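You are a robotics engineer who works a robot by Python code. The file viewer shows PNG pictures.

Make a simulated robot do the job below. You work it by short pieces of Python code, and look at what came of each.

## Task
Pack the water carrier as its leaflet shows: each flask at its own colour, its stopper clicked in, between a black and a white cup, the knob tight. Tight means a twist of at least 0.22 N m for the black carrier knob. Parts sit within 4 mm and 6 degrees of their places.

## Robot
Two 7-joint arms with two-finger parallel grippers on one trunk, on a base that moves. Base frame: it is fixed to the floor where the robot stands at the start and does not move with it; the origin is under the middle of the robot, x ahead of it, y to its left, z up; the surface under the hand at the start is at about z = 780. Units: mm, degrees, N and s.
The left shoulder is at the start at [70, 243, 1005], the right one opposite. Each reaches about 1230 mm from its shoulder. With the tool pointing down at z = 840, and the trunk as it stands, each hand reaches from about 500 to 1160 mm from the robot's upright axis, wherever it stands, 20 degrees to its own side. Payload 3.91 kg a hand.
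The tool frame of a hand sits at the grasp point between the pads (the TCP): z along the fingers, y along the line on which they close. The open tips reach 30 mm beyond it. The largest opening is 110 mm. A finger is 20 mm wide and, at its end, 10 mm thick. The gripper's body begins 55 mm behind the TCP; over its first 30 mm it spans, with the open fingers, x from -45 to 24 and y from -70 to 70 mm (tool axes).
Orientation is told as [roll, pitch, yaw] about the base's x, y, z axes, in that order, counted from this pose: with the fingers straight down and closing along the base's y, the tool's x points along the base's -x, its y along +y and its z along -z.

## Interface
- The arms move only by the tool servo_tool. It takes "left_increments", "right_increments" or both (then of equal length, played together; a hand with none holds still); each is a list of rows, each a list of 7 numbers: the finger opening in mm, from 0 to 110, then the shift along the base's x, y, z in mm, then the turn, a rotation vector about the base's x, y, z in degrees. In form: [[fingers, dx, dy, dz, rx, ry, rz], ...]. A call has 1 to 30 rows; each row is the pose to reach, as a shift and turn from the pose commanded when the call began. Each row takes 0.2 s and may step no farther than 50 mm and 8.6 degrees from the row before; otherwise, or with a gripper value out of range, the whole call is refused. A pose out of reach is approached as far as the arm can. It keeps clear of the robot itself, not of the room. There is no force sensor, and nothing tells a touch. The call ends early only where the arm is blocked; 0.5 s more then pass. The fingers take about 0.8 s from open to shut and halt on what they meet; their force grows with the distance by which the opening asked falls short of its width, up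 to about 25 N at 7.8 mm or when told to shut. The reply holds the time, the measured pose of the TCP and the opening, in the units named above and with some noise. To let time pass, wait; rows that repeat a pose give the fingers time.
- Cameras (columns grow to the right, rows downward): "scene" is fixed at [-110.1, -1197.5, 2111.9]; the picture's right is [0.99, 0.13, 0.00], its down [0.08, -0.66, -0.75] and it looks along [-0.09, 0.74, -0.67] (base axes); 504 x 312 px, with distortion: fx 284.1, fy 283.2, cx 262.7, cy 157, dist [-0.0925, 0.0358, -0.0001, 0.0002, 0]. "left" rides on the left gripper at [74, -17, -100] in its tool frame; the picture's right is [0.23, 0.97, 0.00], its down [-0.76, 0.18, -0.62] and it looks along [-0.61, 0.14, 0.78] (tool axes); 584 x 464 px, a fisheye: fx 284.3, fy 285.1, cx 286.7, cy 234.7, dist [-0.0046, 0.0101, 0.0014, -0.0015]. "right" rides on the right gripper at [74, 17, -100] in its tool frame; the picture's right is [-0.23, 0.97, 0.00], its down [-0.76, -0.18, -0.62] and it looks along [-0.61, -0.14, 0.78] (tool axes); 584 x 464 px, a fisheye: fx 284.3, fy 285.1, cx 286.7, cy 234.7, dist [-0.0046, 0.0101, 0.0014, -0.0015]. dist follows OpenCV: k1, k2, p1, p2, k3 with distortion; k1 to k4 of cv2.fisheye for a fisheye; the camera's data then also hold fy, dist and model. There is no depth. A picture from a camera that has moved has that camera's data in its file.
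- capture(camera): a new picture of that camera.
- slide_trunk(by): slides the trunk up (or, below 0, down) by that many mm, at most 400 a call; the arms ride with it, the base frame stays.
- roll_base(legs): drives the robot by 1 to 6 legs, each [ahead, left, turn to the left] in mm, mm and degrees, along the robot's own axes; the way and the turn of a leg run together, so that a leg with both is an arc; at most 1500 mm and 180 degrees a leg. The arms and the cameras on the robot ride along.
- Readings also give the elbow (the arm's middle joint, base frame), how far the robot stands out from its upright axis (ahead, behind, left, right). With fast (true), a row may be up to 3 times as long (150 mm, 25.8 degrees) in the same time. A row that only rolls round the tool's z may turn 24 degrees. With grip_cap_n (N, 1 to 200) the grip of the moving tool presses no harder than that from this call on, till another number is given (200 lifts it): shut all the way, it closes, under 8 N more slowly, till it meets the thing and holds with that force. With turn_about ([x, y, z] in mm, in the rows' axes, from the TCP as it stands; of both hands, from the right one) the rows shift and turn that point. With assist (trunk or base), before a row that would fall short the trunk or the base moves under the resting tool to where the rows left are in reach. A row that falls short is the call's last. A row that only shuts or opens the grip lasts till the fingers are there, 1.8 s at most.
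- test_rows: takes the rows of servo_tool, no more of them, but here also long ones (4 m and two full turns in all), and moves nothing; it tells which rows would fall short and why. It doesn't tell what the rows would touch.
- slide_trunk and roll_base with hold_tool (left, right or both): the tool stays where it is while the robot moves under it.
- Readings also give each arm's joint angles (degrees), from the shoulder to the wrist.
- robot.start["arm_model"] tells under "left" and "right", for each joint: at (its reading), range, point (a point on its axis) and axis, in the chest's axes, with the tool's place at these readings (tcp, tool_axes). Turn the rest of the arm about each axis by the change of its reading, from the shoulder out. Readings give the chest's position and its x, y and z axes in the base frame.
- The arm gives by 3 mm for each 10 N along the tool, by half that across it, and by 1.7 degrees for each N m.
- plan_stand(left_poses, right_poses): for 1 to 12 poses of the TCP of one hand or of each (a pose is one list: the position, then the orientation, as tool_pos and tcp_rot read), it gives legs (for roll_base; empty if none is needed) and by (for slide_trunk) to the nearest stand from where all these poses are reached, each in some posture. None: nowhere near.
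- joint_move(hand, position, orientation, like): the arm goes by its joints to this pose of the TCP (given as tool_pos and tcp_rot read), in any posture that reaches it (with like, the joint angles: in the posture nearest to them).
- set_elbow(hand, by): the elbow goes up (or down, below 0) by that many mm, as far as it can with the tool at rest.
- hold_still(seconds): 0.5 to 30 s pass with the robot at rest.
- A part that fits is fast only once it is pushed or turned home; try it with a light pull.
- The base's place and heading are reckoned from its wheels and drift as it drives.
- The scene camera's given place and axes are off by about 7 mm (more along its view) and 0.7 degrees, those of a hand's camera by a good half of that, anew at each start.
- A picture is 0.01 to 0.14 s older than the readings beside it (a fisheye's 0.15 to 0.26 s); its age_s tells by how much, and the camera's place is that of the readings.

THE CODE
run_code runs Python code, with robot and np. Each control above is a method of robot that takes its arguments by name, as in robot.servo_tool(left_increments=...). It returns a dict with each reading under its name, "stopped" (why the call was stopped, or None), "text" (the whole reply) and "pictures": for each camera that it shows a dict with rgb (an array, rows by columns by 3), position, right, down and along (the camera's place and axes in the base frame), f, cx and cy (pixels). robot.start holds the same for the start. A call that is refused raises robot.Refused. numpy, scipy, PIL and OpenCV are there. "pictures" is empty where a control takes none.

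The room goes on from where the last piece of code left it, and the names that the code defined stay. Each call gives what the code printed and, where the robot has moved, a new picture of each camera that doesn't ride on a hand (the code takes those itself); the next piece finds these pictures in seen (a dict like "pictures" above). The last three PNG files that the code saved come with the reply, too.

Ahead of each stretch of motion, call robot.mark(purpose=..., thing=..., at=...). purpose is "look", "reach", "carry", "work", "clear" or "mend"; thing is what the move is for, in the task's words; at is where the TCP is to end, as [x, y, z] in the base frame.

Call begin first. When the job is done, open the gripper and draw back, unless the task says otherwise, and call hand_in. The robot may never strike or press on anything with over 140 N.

Request:
begin()

```text
The code runs in /workdir/runs/start0.
clock: 0.0
left_tool_pos: [517.0, 529.9, 1085.8]
left_tcp_rot: [0.0, 0.0, 0.0]
left_gripper_width: 110.2
left_joint angles: [9.5, 106.3, 13.3, 119.4, 115.5, -100.9, 32.5]
left_elbow: [79.2, 758.7, 1170.7]
right_tool_pos: [739.7, 12.0, 1100.8]
right_tcp_rot: [-0.2, 0.1, 0.1]
right_gripper_width: 110.0
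right_joint angles: [96.5, 22.2, -66.3, 94.0, -81.8, 115.3, -105.1]
right_elbow: [576.2, -414.0, 1078.9]
trunk travel left (down, up): [-450.0, 490.0]
robot x, y, heading: [-2.5, 1.8, 0.5]
stands out: [796.0, 270.0, 857.0, 503.0]
chest position: [7.7, 3.7, 1004.2]
chest axes: [[1.0, 0.0, -0.0078], [0.0, 1.0, -0.0035], [0.0078, 0.0035, 1.0]]
at 0 s; pictures: scene
```

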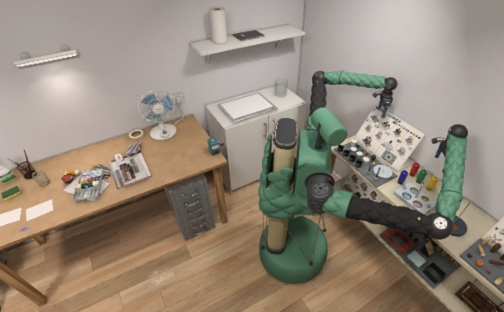

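```python
from PIL import Image
import cv2
print(robot.start.keys())
print({k:v for k,v in robot.start.items() if k not in('pictures','text')})
def save(p,name,s=2):
    im=Image.fromarray(p['rgb']); im=im.resize((im.width*s,im.height*s),Image.LANCZOS); im.save(name)
L=robot.capture(camera='left'); R=robot.capture(camera='right')
print(L['text'])
print({k:v for k,v in L['pictures']['left'].items() if k!='rgb'})
save(L['pictures']['left'],'l.png'); save(R['pictures']['right'],'r.png')
sc=robot.start['pictures']['scene']
Image.fromarray(sc['rgb'][80:312,300:504]).resize((1020,1160),Image.BICUBIC).save('s.png')
```

```text
dict_keys(['stopped', 'text', 'clock', 'left_tool_pos', 'left_tcp_rot', 'left_gripper_width', 'left_joint angles', 'left_elbow', 'right_tool_pos', 'right_tcp_rot', 'right_gripper_width', 'right_joint angles', 'right_elbow', 'trunk travel left (down, up)', 'robot x, y, heading', 'stands out', 'chest position', 'chest axes', 'pictures', 'arm_model'])
{'stopped': None, 'clock': 0.0, 'left_tool_pos': [517.0, 529.9, 1085.8], 'left_tcp_rot': [0.0, 0.0, 0.0], 'left_gripper_width': 110.2, 'left_joint angles': [9.5, 106.3, 13.3, 119.4, 115.5, -100.9, 32.5], 'left_elbow': [79.2, 758.7, 1170.7], 'right_tool_pos': [739.7, 12.0, 1100.8], 'right_tcp_rot': [-0.2, 0.1, 0.1], 'right_gripper_width': 110.0, 'right_joint angles': [96.5, 22.2, -66.3, 94.0, -81.8, 115.3, -105.1], 'right_elbow': [576.2, -414.0, 1078.9], 'trunk travel left (down, up)': [-450.0, 490.0], 'robot x, y, heading': [-2.5, 1.8, 0.5], 'stands out': [796.0, 270.0, 857.0, 503.0], 'chest position': [7.7, 3.7, 1004.2], 'chest axes': [[1.0, 0.0, -0.0078], [0.0, 1.0, -0.0035], [0.0078, 0.0035, 1.0]], 'arm_model': {'left': {'at': [9.51, 106.32, 13.34, 119.43, 115.47, -100.94, 32.46], 'range': [[-66.0, 170.0],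 [-23.0, 147.0], [-147.0, 147.0], [2.0, 144.0], [-164.0, 164.0], [-115.0, 115.0], [-172.0, 172.0]], 'point': [[62.1, 152.3, 1.8], [62.1, 239.0, 2.1], [54.2, 394.5, 47.5], [70.0, 755.0, 167.9], [217.0, 700.3, 215.7], [497.2, 520.9, 283.1], [498.0, 521.2, 228.1]], 'axis': [[0.0, -1.0, -0.0035], [0.9849, -0.0006, 0.1729], [0.0486, -0.9587, -0.2801], [0.3887, 0.2765, -0.8789], [-0.8253, 0.5287, -0.1986], [-0.537, -0.8434, -0.0136], [-0.015, -0.0066, 0.9999]], 'slides': [False, False, False, False, False, False, False], 'tcp': [500.0, 522.1, 93.2], 'tool_axes': [[-0.9999, 0.0006, -0.015], [0.0005, 1.0, 0.0066], [0.015, 0.0066, -0.9999]]}, 'right': {'at': [96.51, 22.23, -66.29, 94.02, -81.75, 115.26, -105.15], 'range': [[-66.0, 170.0], [-23.0, 147.0], [-147.0, 147.0], [2.0, 144.0], [-164.0, 164.0], [-115.0, 115.0], [-172.0, 172.0]], 'point': [[62.1, -159.4, 0.7], [62.1, -246.0, 0.4], [211.2, -307.5, 18.3], [570.0, -419.4, 76.8], [641.5, -292.2, 151.6], [719.6, 3.3, 299.3], [720.4, 3.7, 244.3]], 'axis': [[0.0, -1.0, -0.0035], [0.1212, 0.0035, -0.9926], [0.9189, -0.3786, 0.1109], [-0.2619, -0.3753, 0.8891], [0.2299, 0.8705, 0.4352], [-0.9652, 0.2613, -0.0127], [0.0147, 0.0058, -0.9999]], 'slides': [False, False, False, False, False, False, False], 'tcp': [722.4, 4.4, 109.3], 'tool_axes': [[-0.9999, 0.0, -0.0147], [-0.0001, 1.0, 0.0058], [0.0147, 0.0058, -0.9999]]}}}
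taken
{'position': array([ 444.1,  512.4, 1185.1]), 'right': array([-2.263e-01,  9.741e-01,  5.000e-04]), 'down': array([0.7633, 0.177 , 0.6212]), 'along': array([ 0.605 ,  0.141 , -0.7836]), 'f': 284.3, 'cx': 286.7, 'cy': 234.7, 'fy': 285.1, 'dist': array([-0.0046,  0.0101,  0.0014, -0.0015]), 'model': 'fisheye', 'age_s': 0.228}
at 0 s; pictures: l.png, r.png, s.png
```

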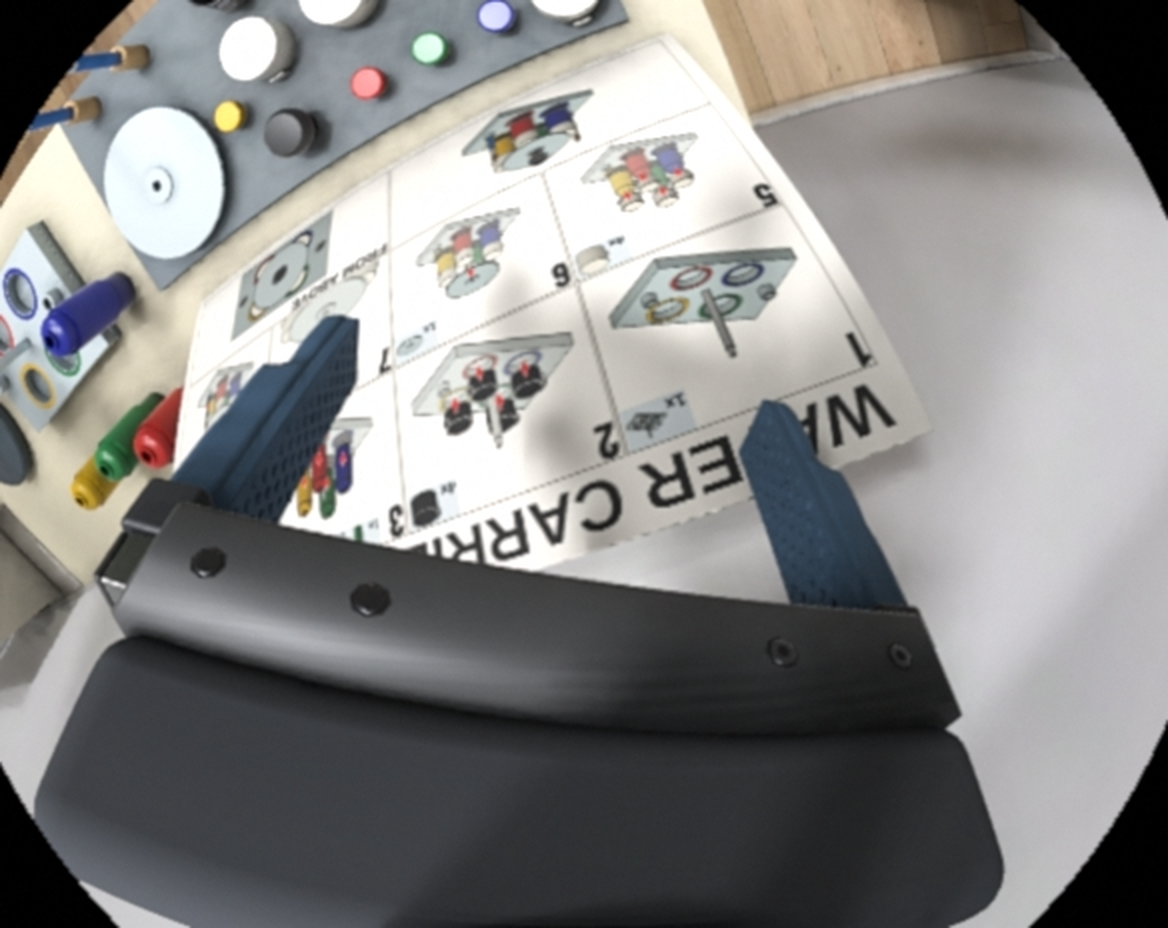

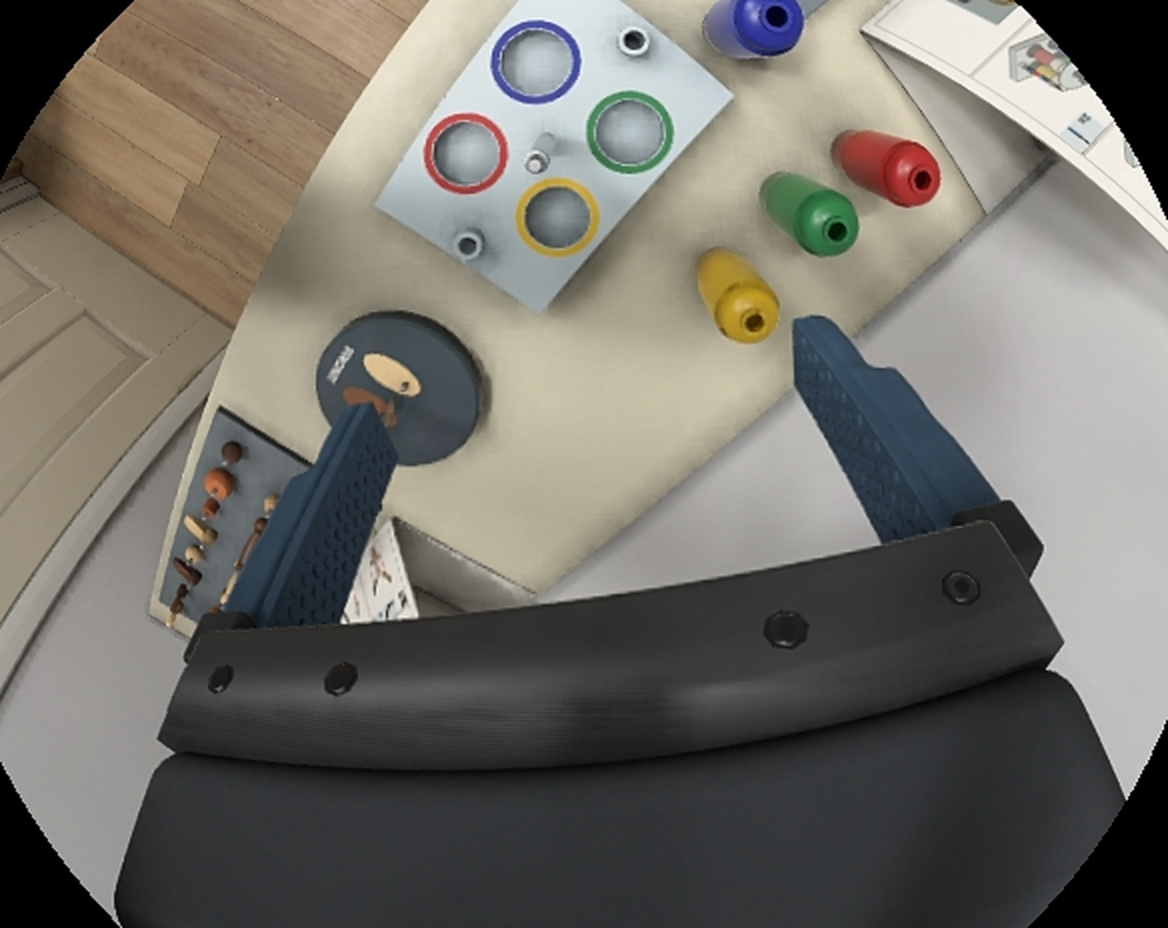

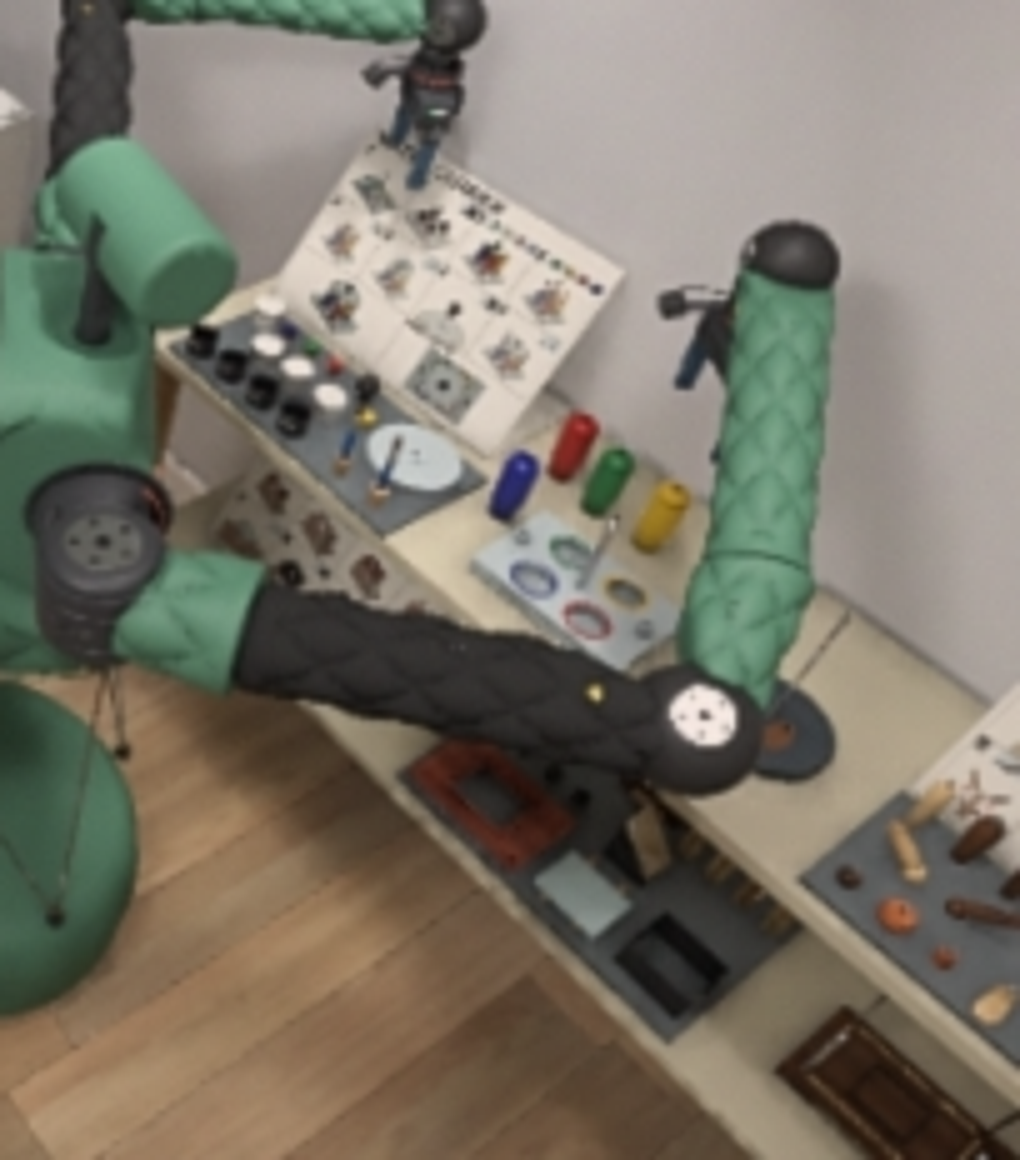

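```python
from scipy.spatial.transform import Rotation as Rot
def Kof(p): return np.array([[p['f'],0,p['cx']],[0,p.get('fy',p['f']),p['cy']],[0,0,1.]])
def Rof(p):
    M=np.array([p['right'],p['down'],p['along']],float).T
    u,s,vt=np.linalg.svd(M); return u@vt
def ray(p,uv):
    uv=np.array(uv,float).reshape(-1,1,2)
    if p.get('model')=='fisheye':
        x=(uv[:,0,0]-p['cx'])/p['f']; y=(uv[:,0,1]-p['cy'])/p['fy']
        td=np.hypot(x,y); th=td.copy(); k=p['dist']
        for i in range(20):
            th=td/(1+k[0]*th**2+k[1]*th**4+k[2]*th**6+k[3]*th**8)
        s=np.sin(th)/np.maximum(td,1e-9)
        d=np.stack([x*s,y*s,np.cos(th)],1)
    else:
        n=cv2.undistortPoints(uv,Kof(p),np.array(p['dist'],float))[:,0]
        d=np.c_[n,np.ones(len(n))]; d/=np.linalg.norm(d,axis=1,keepdims=True)
    return d@Rof(p).T
def proj(p,X):
    X=np.array(X,float); sh=X.shape[:-1]
    c=(X.reshape(-1,3)-np.array(p['position']))@Rof(p)
    if p.get('model')=='fisheye':
        r=np.hypot(c[:,0],c[:,1]); th=np.arctan2(r,c[:,2]); k=p['dist']
        td=th*(1+k[0]*th**2+k[1]*th**4+k[2]*th**6+k[3]*th**8)
        s=td/np.maximum(r,1e-9)
        uv=np.stack([p['cx']+p['f']*c[:,0]*s,p['cy']+p['fy']*c[:,1]*s],1)
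    else:
        uv=cv2.projectPoints(c.reshape(-1,1,3),np.zeros(3),np.zeros(3),Kof(p),np.array(p['dist'],float))[0][:,0]
    return uv.reshape(sh+(2,))
def onz(p,uv,z):
    d=ray(p,uv); o=np.array(p['position'],float)
    X=o+d*((z-o[2])/d[:,2])[:,None]
    return X[0] if len(X)==1 else X
def tri(obs):
    A=np.zeros((3,3));b=np.zeros(3)
    for p,uv in obs:
        d=ray(p,uv)[0];M=np.eye(3)-np.outer(d,d);A+=M;b+=M@np.array(p['position'])
    X=np.linalg.solve(A,b)
    return X,[np.round(proj(p,X)-uv,1) for p,uv in obs]
def plane_view(p,o,ex,ey,W,H,s):
    u,v=np.meshgrid(np.arange(int(W*s))/s,np.arange(int(H*s))/s)
    X=np.array(o)+u[...,None]*np.array(ex)+v[...,None]*np.array(ey)
    uv=proj(p,X).astype(np.float32)
    return cv2.remap(p['rgb'],uv[...,0],uv[...,1],cv2.INTER_CUBIC)
def pin_view(p,uv,up,fov,N=1000):
    d=ray(p,uv)[0]; r=np.cross(d,up); r/=np.linalg.norm(r); dn=np.cross(d,r)
    t=np.tan(np.radians(fov/2))
    return plane_view(p,np.array(p['position'])+1000*(d-t*r-t*dn),r*2*t*1000/N,dn*2*t*1000/N,N,N,1)
l0=L['pictures']['left']; r0=R['pictures']['right']
print({k:v for k,v in sc.items() if k!='rgb'})
Image.fromarray(pin_view(l0,(270,150),np.array([0,0,1.]),90,1400)).save('a.png')
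# scene <-> hand matches
def s2(u,v): return (300+(u+.5)/5-.5,80+(v+.5)/5-.5)
def h2(u,v): return ((u+.5)/2-.5,(v+.5)/2-.5)
print('blue ring',tri([(sc,s2(533,578)),(r0,h2(536,61))]))
print('red ring',tri([(sc,s2(588,620)),(r0,h2(466,153))]))
print('yel ring',tri([(sc,s2(627,591)),(r0,h2(557,217))]))
print('post top',tri([(sc,s2(614,520)),(r0,h2(535,162))]))
print('blue top',tri([(sc,s2(525,457)),(r0,h2(775,15)),(l0,h2(51,338))]))
print('red top',tri([(sc,s2(585,418)),(r0,h2(922,179)),(l0,h2(150,452))]))
print('green top',tri([(sc,s2(620,454)),(r0,h2(836,231)),(l0,h2(107,462))]))
print('yellow top',tri([(sc,s2(677,487)),(r0,h2(754,321)),(l0,h2(83,494))]))
print('disc',tri([(sc,s2(415,456)),(l0,h2(157,185))]))
print('knob',tri([(sc,s2(367,381)),(l0,h2(285,132))]))
print('leaflet tl',tri([(sc,s2(378,135)),(l0,h2(930,430))]))
print('leaflet bl',tri([(sc,s2(280,275)),(l0,h2(665,33))]))
print('leaflet br',tri([(sc,s2(490,455)),(l0,h2(203,292)),(r0,h2(863,32))]))
```

```text
{'position': array([ -110.1, -1197.5,  2111.9]), 'right': array([0.9921, 0.1258, 0.    ]), 'down': array([ 0.0837, -0.6603, -0.7463]), 'along': array([-0.0939,  0.7404, -0.6656]), 'f': 284.1, 'cx': 262.7, 'cy': 157.0, 'fy': 283.2, 'dist': array([-0.0925,  0.0358, -0.0001,  0.0002,  0.    ]), 'model': 'radial', 'age_s': 0.024}
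blue ring (array([633.79625409,  14.29232859, 800.99305235]), [array([1.8, 0.9]), array([ 2.7, -7.7])])
red ring (array([683.32976332, -47.80214891, 805.81403608]), [array([1.9, 0.6]), array([ 1.5, -7.4])])
yel ring (array([7.42248709e+02, 4.52571729e-01, 8.11695089e+02]), [array([2. , 0.4]), array([ 1.3, -7.7])])
post top (array([687.60948682,   7.28984937, 922.3666461 ]), [array([2.2, 0.6]), array([  2.7, -11.8])])
blue top (array([633.51699768, 147.16555192, 883.20198579]), [array([2.6, 0.5]), array([ 3.1, -8. ]), array([ 1.6, -4.4])])
red top (array([731.61673526, 230.94616824, 883.98926684]), [array([2.5, 0.5]), array([ 3.2, -9.4]), array([ 1. , -1.9])])
green top (array([759.55028379, 169.16456994, 882.37910188]), [array([2.5, 0.4]), array([  2.8, -10.8]), array([ 0.3, -0.7])])
yellow top (array([811.60471295, 113.31352435, 884.22213326]), [array([2.3, 0.6]), array([ 4.5, -9.8]), array([-1.1, -0. ])])
disc (array([526.51220253, 217.98267633, 809.08662955]), [array([ 2.1, -0.1]), array([ 2.2, -8.4])])
knob (array([479.74289011, 340.07173104, 828.23929273]), [array([2.3, 0.1]), array([  3.9, -11.1])])
leaflet tl (array([ 498.10405483,  663.80132726, 1030.79850734]), [array([ 2.1, -0.3]), array([  7.9, -18.5])])
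leaflet bl (array([383.2971021 , 560.97931092, 828.8768735 ]), [array([1.8, 0.8]), array([ 7.8, -9. ])])
leaflet br (array([636.94707713, 244.8058856 , 789.21494935]), [array([1.8, 0.8]), array([2.2, 0.8]), array([ 0.9, -8.5])])
at 0 s; pictures: a.png
```

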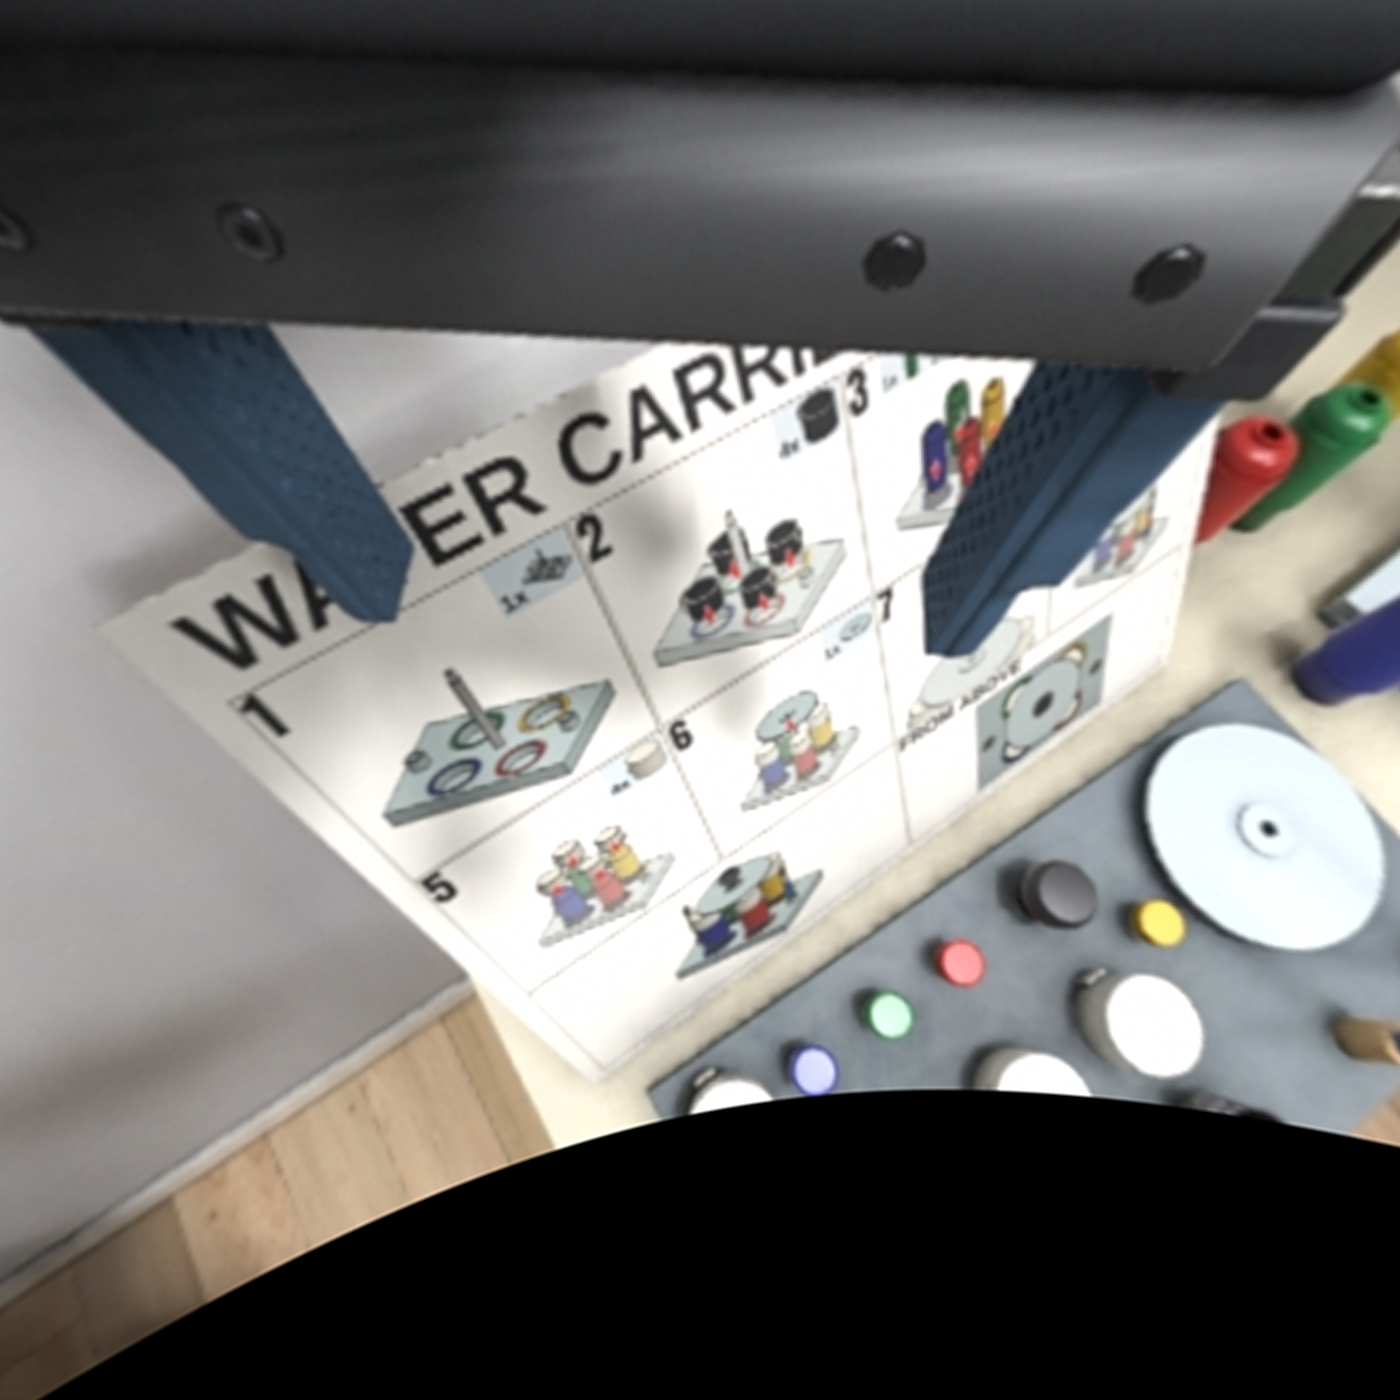

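```python
from PIL import ImageDraw
def topmap(p,z,x0=200,x1=1100,y0=-400,y1=700,s=1.0,grid=100):
    # x up, y left
    im=plane_view(p,[x1,y1,z],[0,-1,0],[-1,0,0],y1-y0,x1-x0,s)
    im=Image.fromarray(im); d=ImageDraw.Draw(im)
    if grid:
      for x in range(int(np.ceil(x0/grid))*grid,int(x1)+1,grid):
        d.line([(0,(x1-x)*s),(im.width,(x1-x)*s)],fill=(255,0,255),width=1); d.text((2,(x1-x)*s+2),str(x),fill=(255,0,0))
      for y in range(int(np.ceil(y0/grid))*grid,int(y1)+1,grid):
        d.line([((y1-y)*s,0),((y1-y)*s,im.height)],fill=(255,0,255),width=1); d.text(((y1-y)*s+2,2),str(y),fill=(255,0,0))
    return im
scs=[robot.capture(camera='scene')['pictures']['scene'] for i in range(8)]
scm=dict(sc); scm['rgb']=np.mean([s['rgb'] for s in scs],0).astype(np.uint8)
topmap(scm,780).save('a.png'); topmap(l0,780).save('b.png'); topmap(r0,780).save('c.png')
print(tri([(r0,h2(775,15)),(l0,h2(51,338))]))
print(tri([(r0,h2(922,179)),(l0,h2(150,452))]))
print(tri([(r0,h2(836,231)),(l0,h2(107,462))]))
print(tri([(r0,h2(754,321)),(l0,h2(83,494))]))
print(tri([(r0,h2(536,61)),(l0,h2(20,293))]))
print(tri([(r0,h2(557,217)),(l0,h2(37,384))]))
```

```text
(array([641.97190904, 141.50431723, 883.91895868]), [array([-0.3, -0.5]), array([0.2, 0.3])])
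(array([741.55887299, 225.43916525, 881.88479556]), [array([-1.2, -1.8]), array([0.4, 1.6])])
(array([769.84989937, 163.68985237, 879.33960996]), [array([-1.8, -2.9]), array([0.6, 2.2])])
(array([824.05008049, 106.55642401, 877.12097454]), [array([-1.4, -2.3]), array([0.4, 1.7])])
(array([644.65562078,   9.06128605, 806.17989231]), [array([0.6, 0.6]), array([-0.3, -0.5])])
(array([754.37320888,  -4.56633228, 803.73740112]), [array([0., 0.]), array([-0., -0.])])
at 0 s; pictures: a.png, b.png, c.png
```

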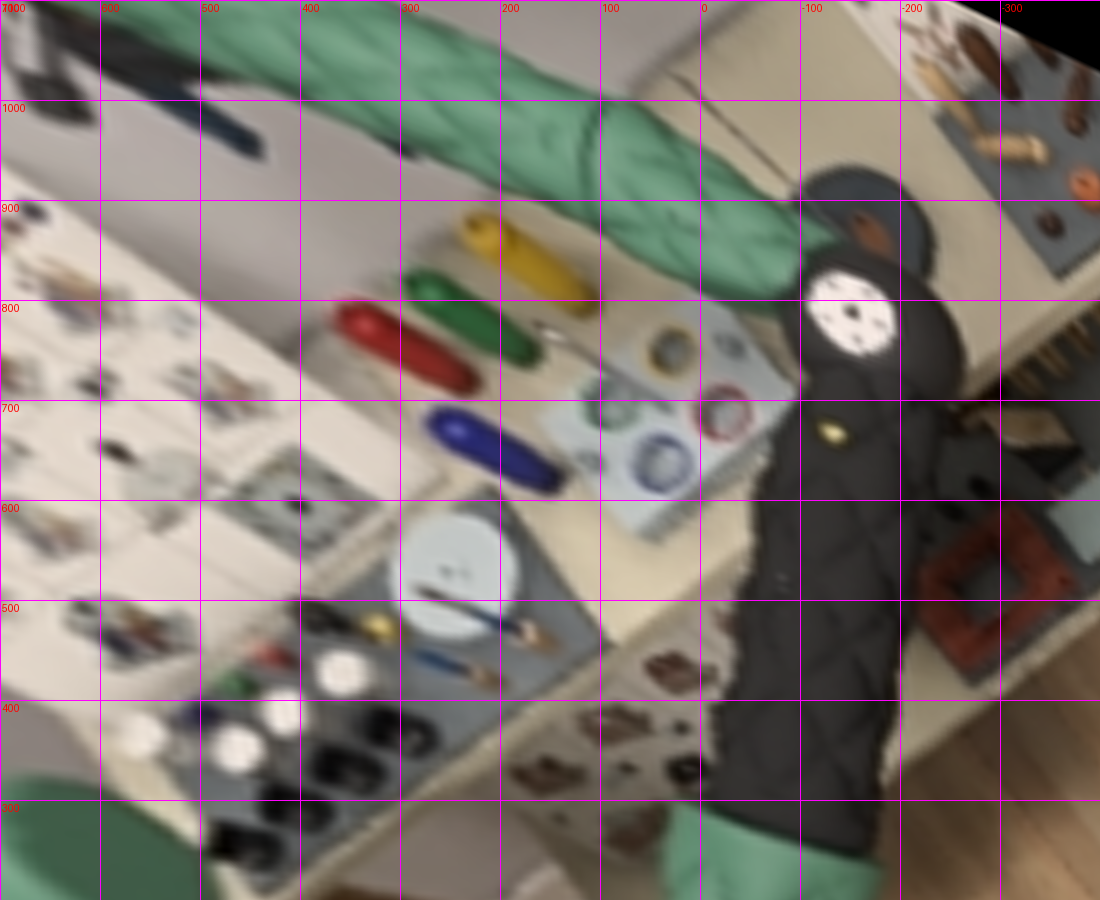

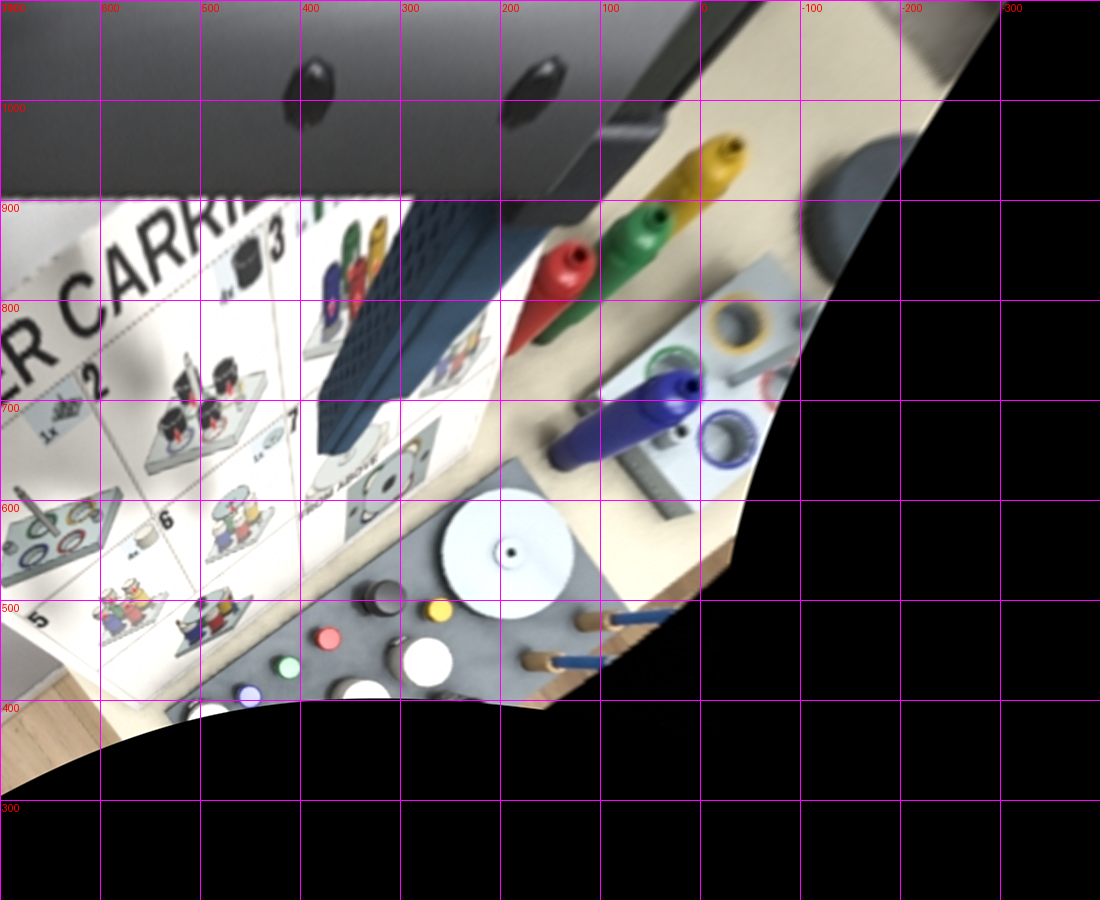

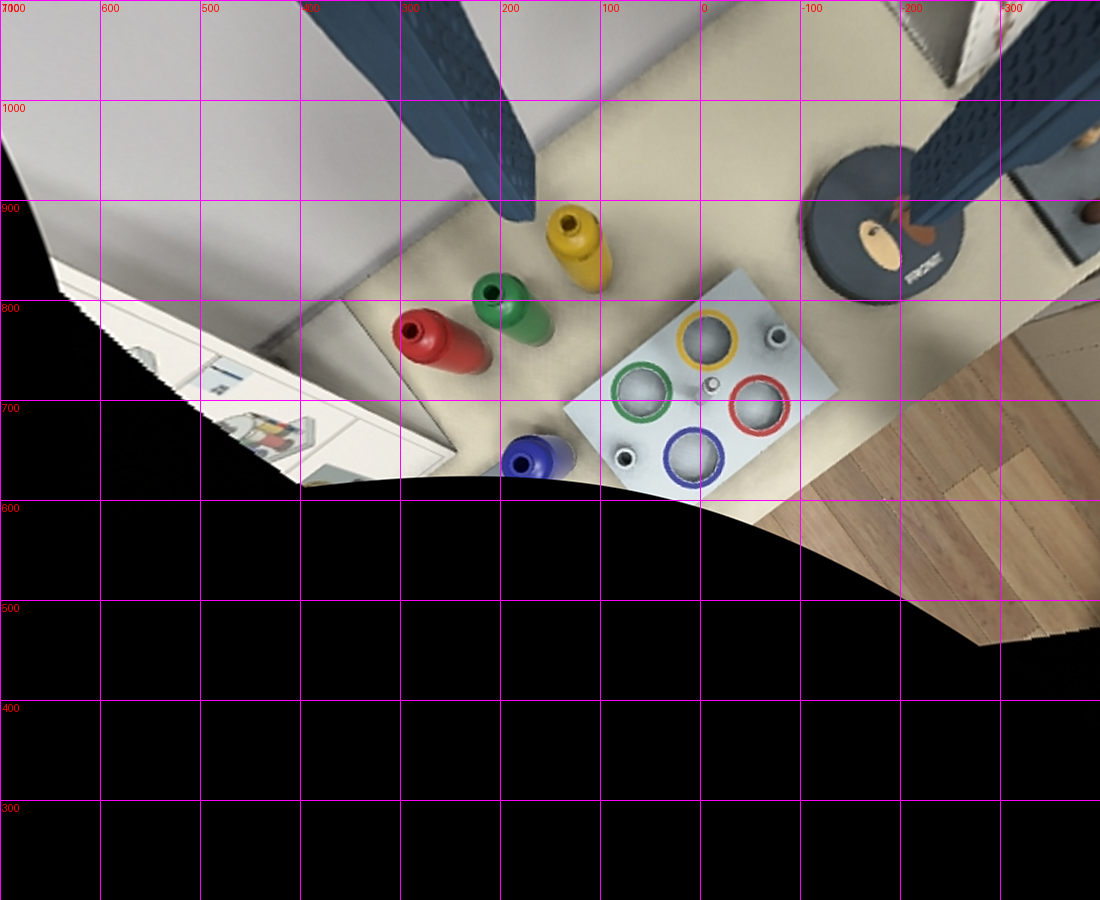

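```python
def avgcap(cam,n=4):
    ps=[robot.capture(camera=cam)['pictures'][cam] for i in range(n)]
    q=dict(ps[-1]); q['rgb']=np.round(np.mean([s['rgb'] for s in ps],0)).astype(np.uint8)
    for k in('position','right','down','along'): q[k]=np.mean([s[k] for s in ps],0)
    return q
l0=avgcap('left',6); r0=avgcap('right',6)
bl=onz(l0,h2(665,33),783); br=onz(l0,h2(203,292),783); print(bl,br,onz(r0,h2(863,32),783))
ex=(br-bl)/np.linalg.norm(br-bl)
d=ray(l0,h2(930,430))[0];o=l0['position']; t=((bl-o)@ex)/(d@ex); tl=o+t*d; print(tl,np.linalg.norm(tl-bl),np.linalg.norm(br-bl))
ey=(bl-tl)/np.linalg.norm(bl-tl)
print(ex,ey)
LF=(tl-10*ex-10*ey,ex,ey,np.linalg.norm(br-bl)+30,np.linalg.norm(tl-bl)+30)
Image.fromarray(plane_view(l0,*LF,3.2)).save('a.png')
Image.fromarray(plane_view(r0,*LF,2)).save('b.png')
Image.fromarray(plane_view(scm,*LF,2)).save('c.png')
```

```text
[391.0511358  560.76994885 783.        ] [638.98807927 236.02799139 783.        ] [649.69708875 244.63881801 783.        ]
[ 506.09996235  648.60847341 1048.77834583] 302.638345225856 408.5707611556645
[ 0.60683966 -0.79482427  0.        ] [-0.38015284 -0.29024255 -0.87820446]
at 0 s; pictures: a.png, b.png, c.png
```

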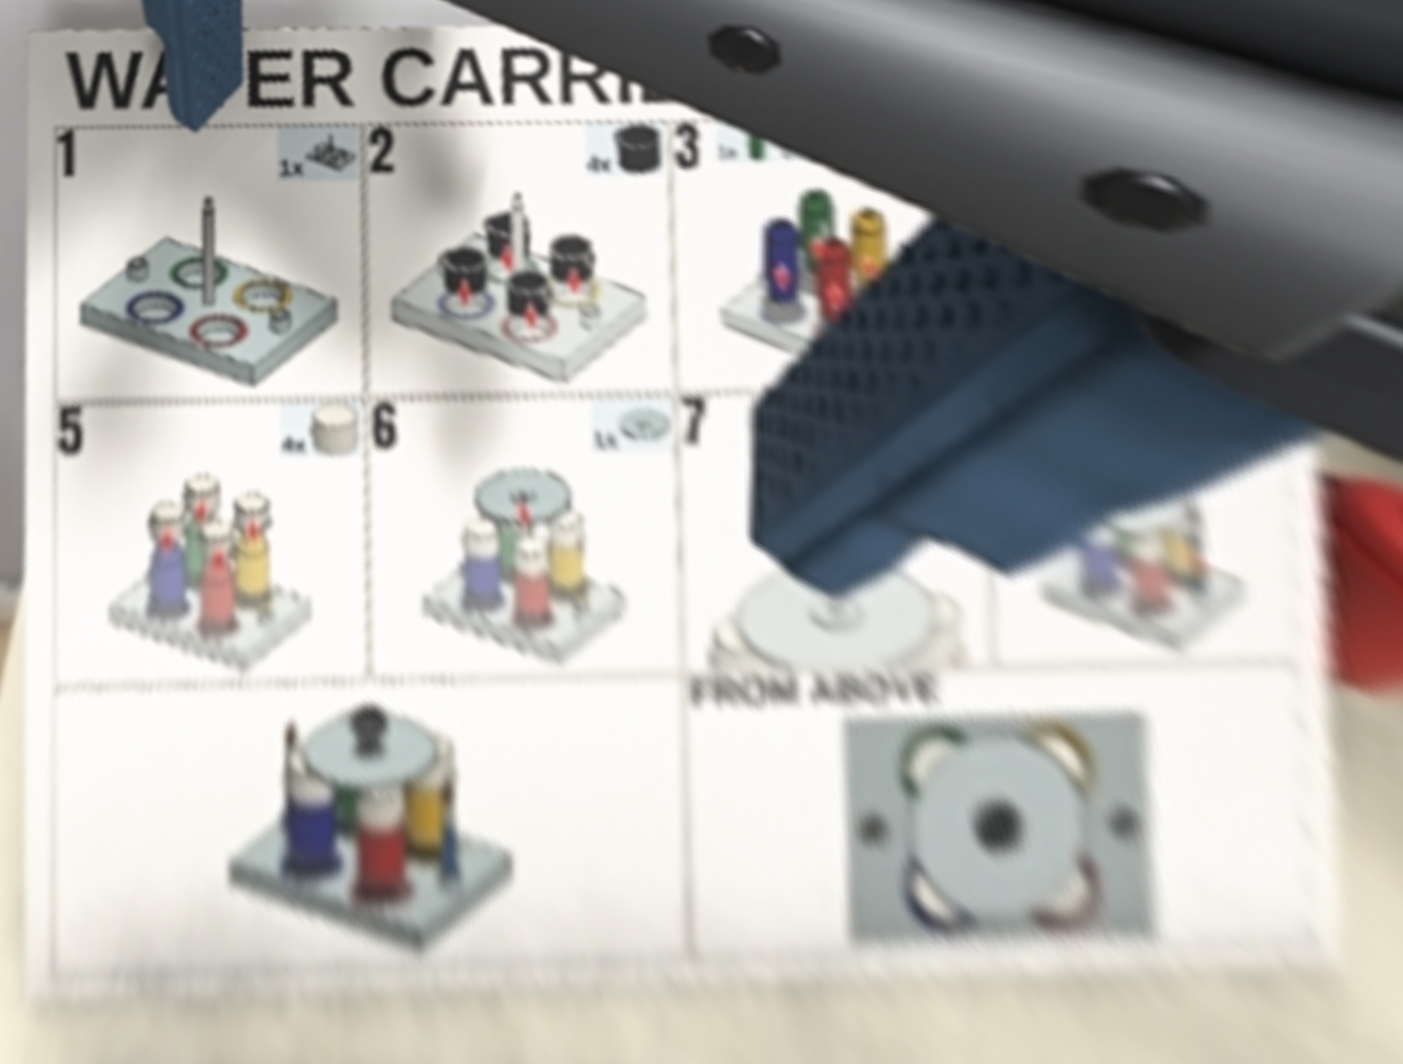

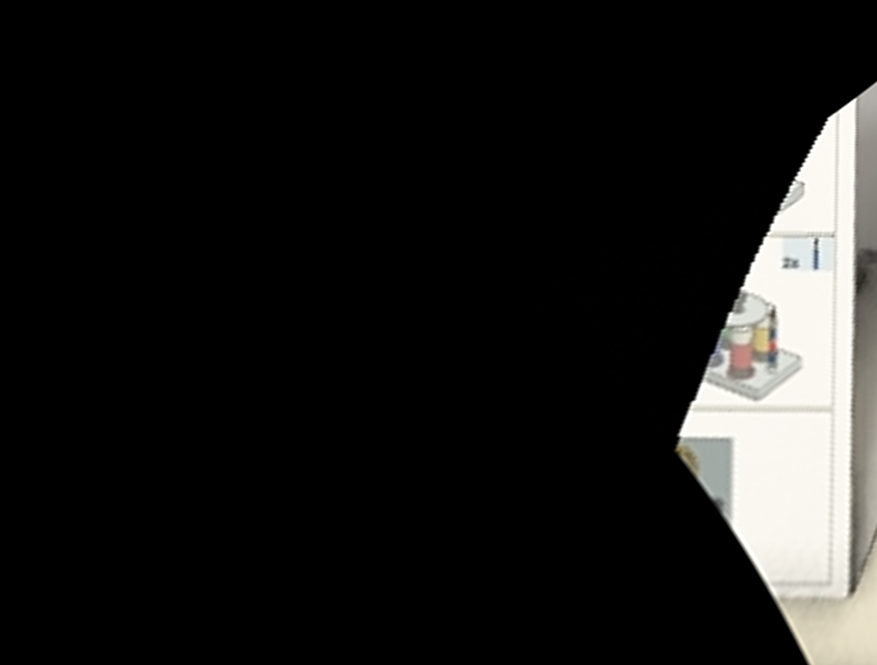

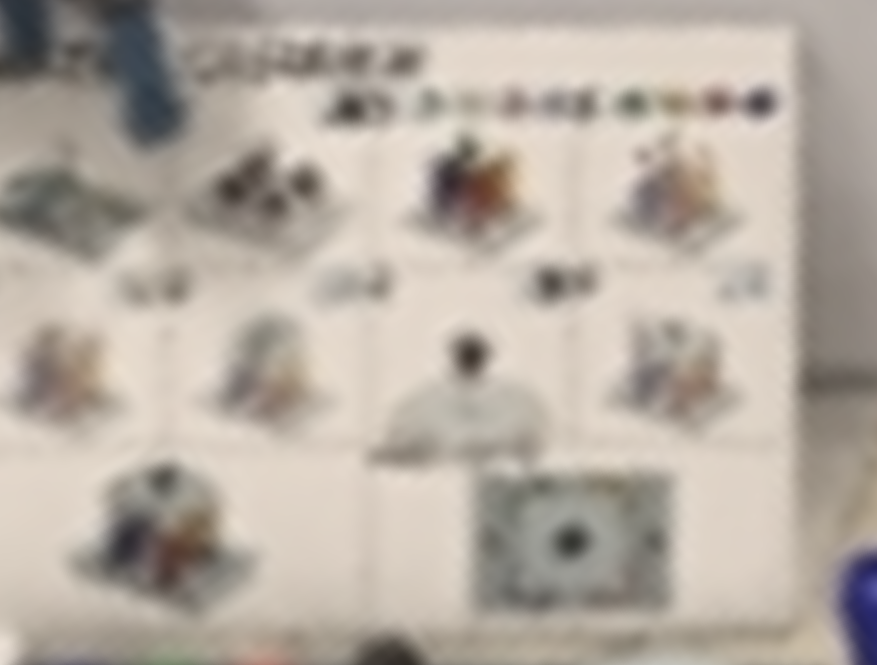

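```python
lp=[[250,440,830,0,0,-53],[370,290,830,0,0,-53],[250,440,950,0,0,-53],[646,8,850,0,0,-6],[757,-4,850,0,0,-6],[705,56,850,0,0,-96],[697,-53,850,0,0,84],[824,107,880,0,0,37],[380,510,830,0,0,37],[700,0,1020,0,0,0]]
r=robot.plan_stand(left_poses=lp); print(r['text'])
for p in lp:
    r=robot.plan_stand(left_poses=[p]); print(p,'L',r['text'].replace('\n',' | '))
    r=robot.plan_stand(right_poses=[p]); print(p,'R',r['text'].replace('\n',' | '))
Image.fromarray(scm['rgb'][50:200,340:490]).resize((1200,1200),Image.BICUBIC).save('a.png')
Image.fromarray(l0['rgb'][0:150,0:330]).resize((1650,750),Image.BICUBIC).save('b.png')
```

```text
legs: [[-75.0, -150.0, 0.0]]
by: 0.0
[250, 440, 830, 0, 0, -53] L legs: [] | by: -300.0
[250, 440, 830, 0, 0, -53] R legs: [[-75.0, 0.0, 0.0]] | by: 0.0
[370, 290, 830, 0, 0, -53] L legs: [[-75.0, -75.0, 0.0]] | by: 0.0
[370, 290, 830, 0, 0, -53] R legs: [] | by: 0.0
[250, 440, 950, 0, 0, -53] L legs: [] | by: -200.0
[250, 440, 950, 0, 0, -53] R legs: [] | by: -100.0
[646, 8, 850, 0, 0, -6] L legs: [] | by: 0.0
[646, 8, 850, 0, 0, -6] R legs: [] | by: 0.0
[757, -4, 850, 0, 0, -6] L legs: [] | by: 0.0
[757, -4, 850, 0, 0, -6] R legs: [] | by: 0.0
[705, 56, 850, 0, 0, -96] L legs: [] | by: 100.0
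[705, 56, 850, 0, 0, -96] R legs: [] | by: 0.0
[697, -53, 850, 0, 0, 84] L legs: [] | by: 0.0
[697, -53, 850, 0, 0, 84] R legs: [] | by: 0.0
[824, 107, 880, 0, 0, 37] L legs: [] | by: 0.0
[824, 107, 880, 0, 0, 37] R legs: [] | by: 0.0
[380, 510, 830, 0, 0, 37] L legs: [] | by: 0.0
[380, 510, 830, 0, 0, 37] R legs: [[0.0, 75.0, 0.0]] | by: 0.0
[700, 0, 1020, 0, 0, 0] L legs: [] | by: 200.0
[700, 0, 1020, 0, 0, 0] R legs: [] | by: 0.0
at 0 s; pictures: scene, a.png, b.png
```

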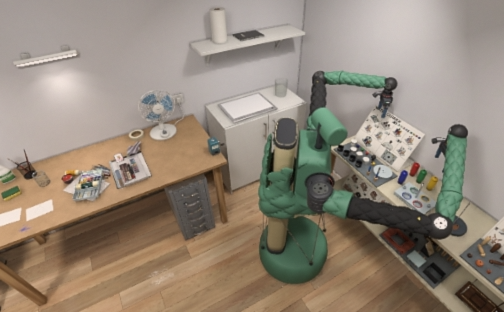

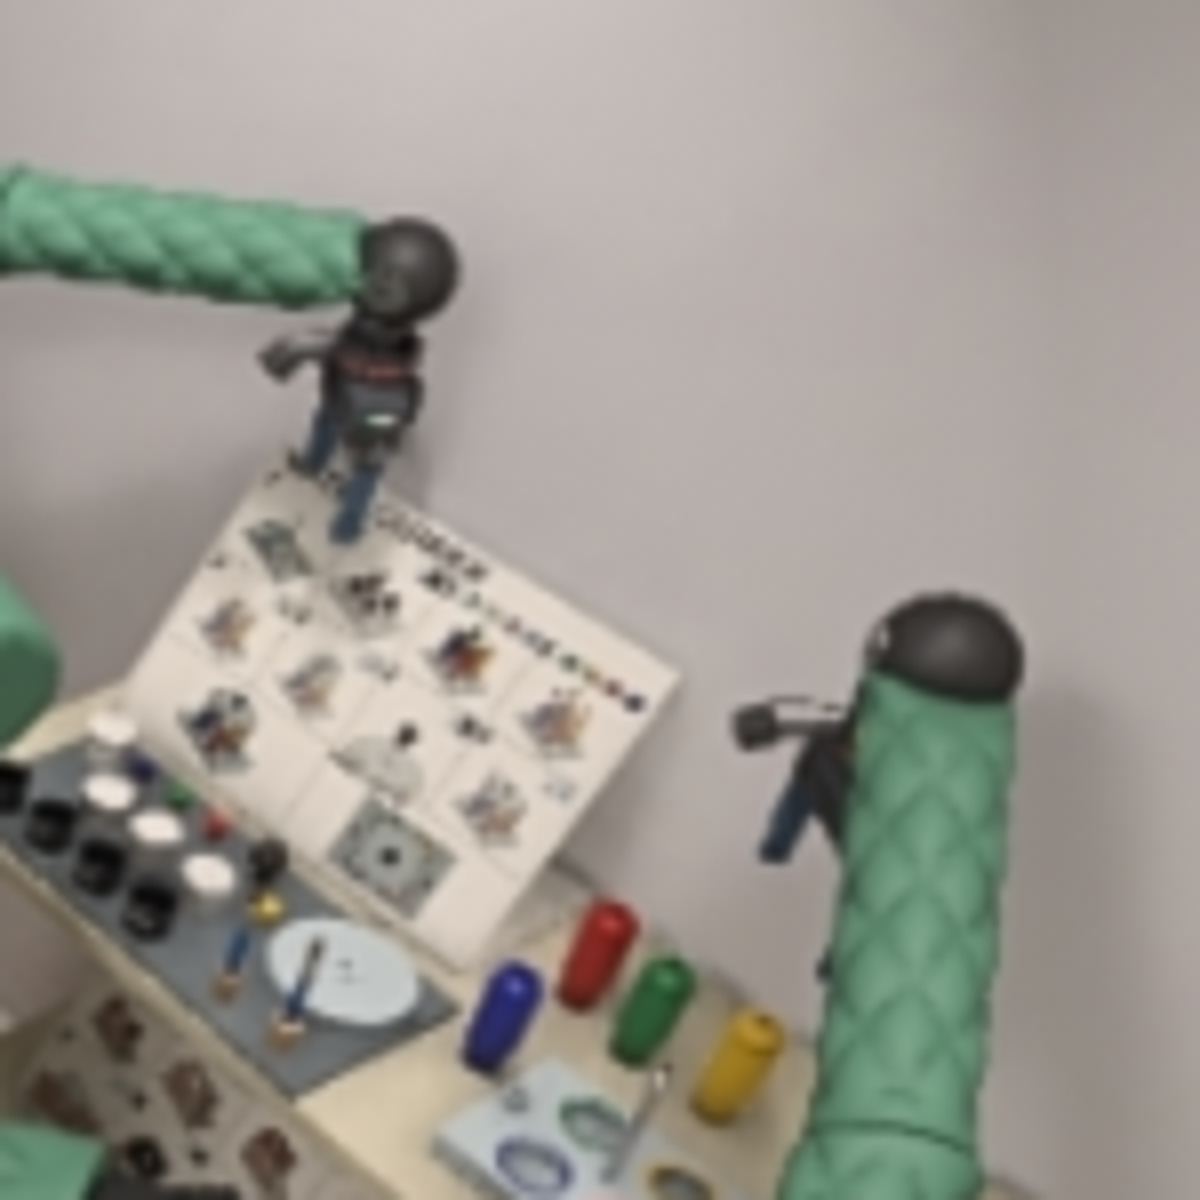

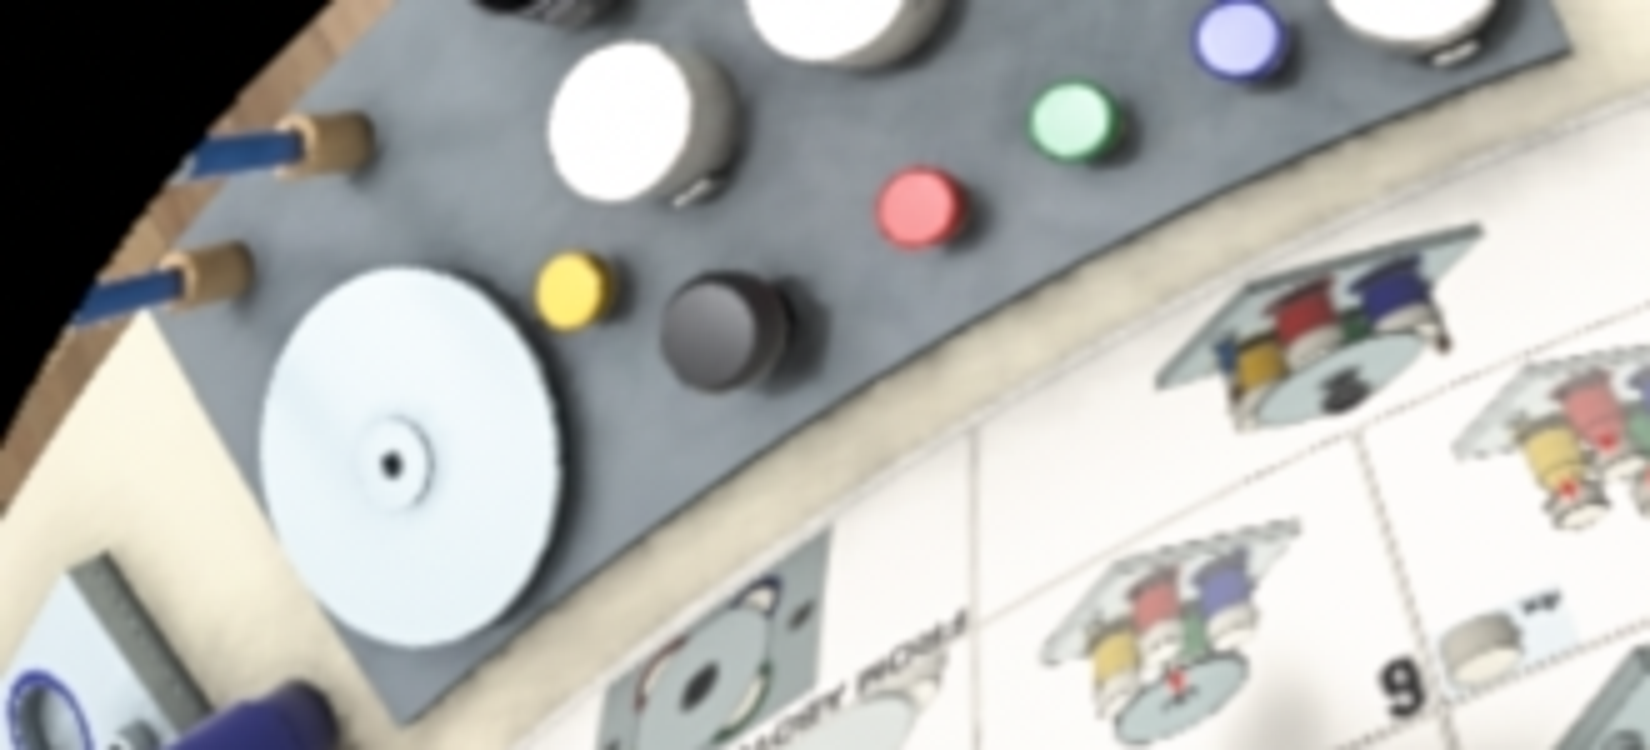

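```python
from scipy.optimize import least_squares
AM=robot.start['arm_model']
R0=np.diag([-1.,1,-1])
def rpy2R(rpy): return Rot.from_euler('xyz',rpy,degrees=True).as_matrix()@R0
def R2rpy(Rm): return Rot.from_matrix(Rm@R0.T).as_euler('xyz',degrees=True)
def rod(a,t):
    K=np.array([[0,-a[2],a[1]],[a[2],0,-a[0]],[-a[1],a[0],0]]); return np.eye(3)+np.sin(t)*K+(1-np.cos(t))*K@K
def fk(h,q):
    m=AM[h]; Rm=np.eye(3); t=np.zeros(3); pts=[]
    for i in range(7):
        a=np.array(m['axis'][i]); a=a/np.linalg.norm(a); p=np.array(m['point'][i])
        pts.append(Rm@p+t)
        Ri=rod(a,np.radians(q[i]-m['at'][i])); t=t+Rm@(p-Ri@p); Rm=Rm@Ri
    return Rm@np.array(m['tcp'])+t, Rm@np.array(m['tool_axes']).T, np.array(pts)
def ik(h,P,Rm,q0,w=0.3):
    rg=np.array(AM[h]['range']); mid=rg.mean(1); half=(rg[:,1]-rg[:,0])/2
    def f(q):
        p,r,_=fk(h,q)
        return np.r_[p-P,200*Rot.from_matrix(r@Rm.T).as_rotvec(),w*10*((q-mid)/half)**3]
    s=least_squares(f,np.clip(q0,rg[:,0]+.1,rg[:,1]-.1),bounds=(rg[:,0],rg[:,1]),max_nfev=60)
    return s.x,np.linalg.norm(s.fun[:6]),np.min(np.minimum(s.x-rg[:,0],rg[:,1]-s.x))
lp=[[250,440,830,0,0,-53],[370,290,830,0,0,-53],[370,290,1000,0,0,-53],[646,8,850,0,0,-6],[757,-4,850,0,0,-6],[705,56,850,0,0,-96],[697,-53,850,0,0,84],[824,107,880,0,0,37],[380,510,830,0,0,37],[700,0,1020,0,0,0]]
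q0=np.array(AM['left']['at'])
for st in [(-75,-150,0,0),(-75,-150,0,150),(-150,-150,0,150),(-150,-200,15,150),(-80,-280,25,150),(-80,-280,25,250),(0,-260,37,150),(-60,-320,37,200)]:
    Rz=Rot.from_euler('z',st[2],degrees=True).as_matrix(); c=np.array([st[0],st[1],1004+st[3]])+Rz@[10,0,0]
    out=[]
    for p in lp:
        q,e,m=ik('left',Rz.T@(np.array(p[:3])-c),Rz.T@rpy2R(p[3:]),q0); out.append((round(m),round(e)))
    print(st,out)
```

```text
(-75, -150, 0, 0) [(5, 0), (4, 0), (8, 0), (4, 0), (0, 3), (5, 0), (0, 5), (1, 0), (22, 0), (2, 0)]
(-75, -150, 0, 150) [(7, 0), (6, 0), (4, 0), (0, 1), (0, 52), (0, 0), (0, 54), (0, 24), (24, 0), (2, 0)]
(-150, -150, 0, 150) [(13, 0), (14, 0), (12, 0), (0, 29), (0, 88), (0, 34), (0, 84), (0, 69), (31, 0), (0, 6)]
(-150, -200, 15, 150) [(22, 0), (11, 0), (21, 0), (0, 135), (0, 205), (0, 145), (0, 195), (0, 191), (29, 0), (0, 118)]
(-80, -280, 25, 150) [(28, 0), (9, 0), (19, 0), (0, 146), (0, 220), (0, 161), (0, 206), (0, 213), (32, 0), (0, 131)]
(-80, -280, 25, 250) [(32, 0), (30, 0), (15, 0), (0, 194), (0, 266), (0, 208), (0, 252), (0, 255), (31, 0), (0, 157)]
(0, -260, 37, 150) [(25, 0), (4, 0), (12, 0), (0, 213), (0, 290), (0, 228), (0, 275), (0, 280), (33, 0), (0, 199)]
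(-60, -320, 37, 200) [(36, 0), (35, 0), (9, 0), (0, 245), (0, 326), (0, 266), (0, 305), (0, 326), (33, 0), (0, 224)]
at 0 s; pictures: none, as the robot has not moved
```

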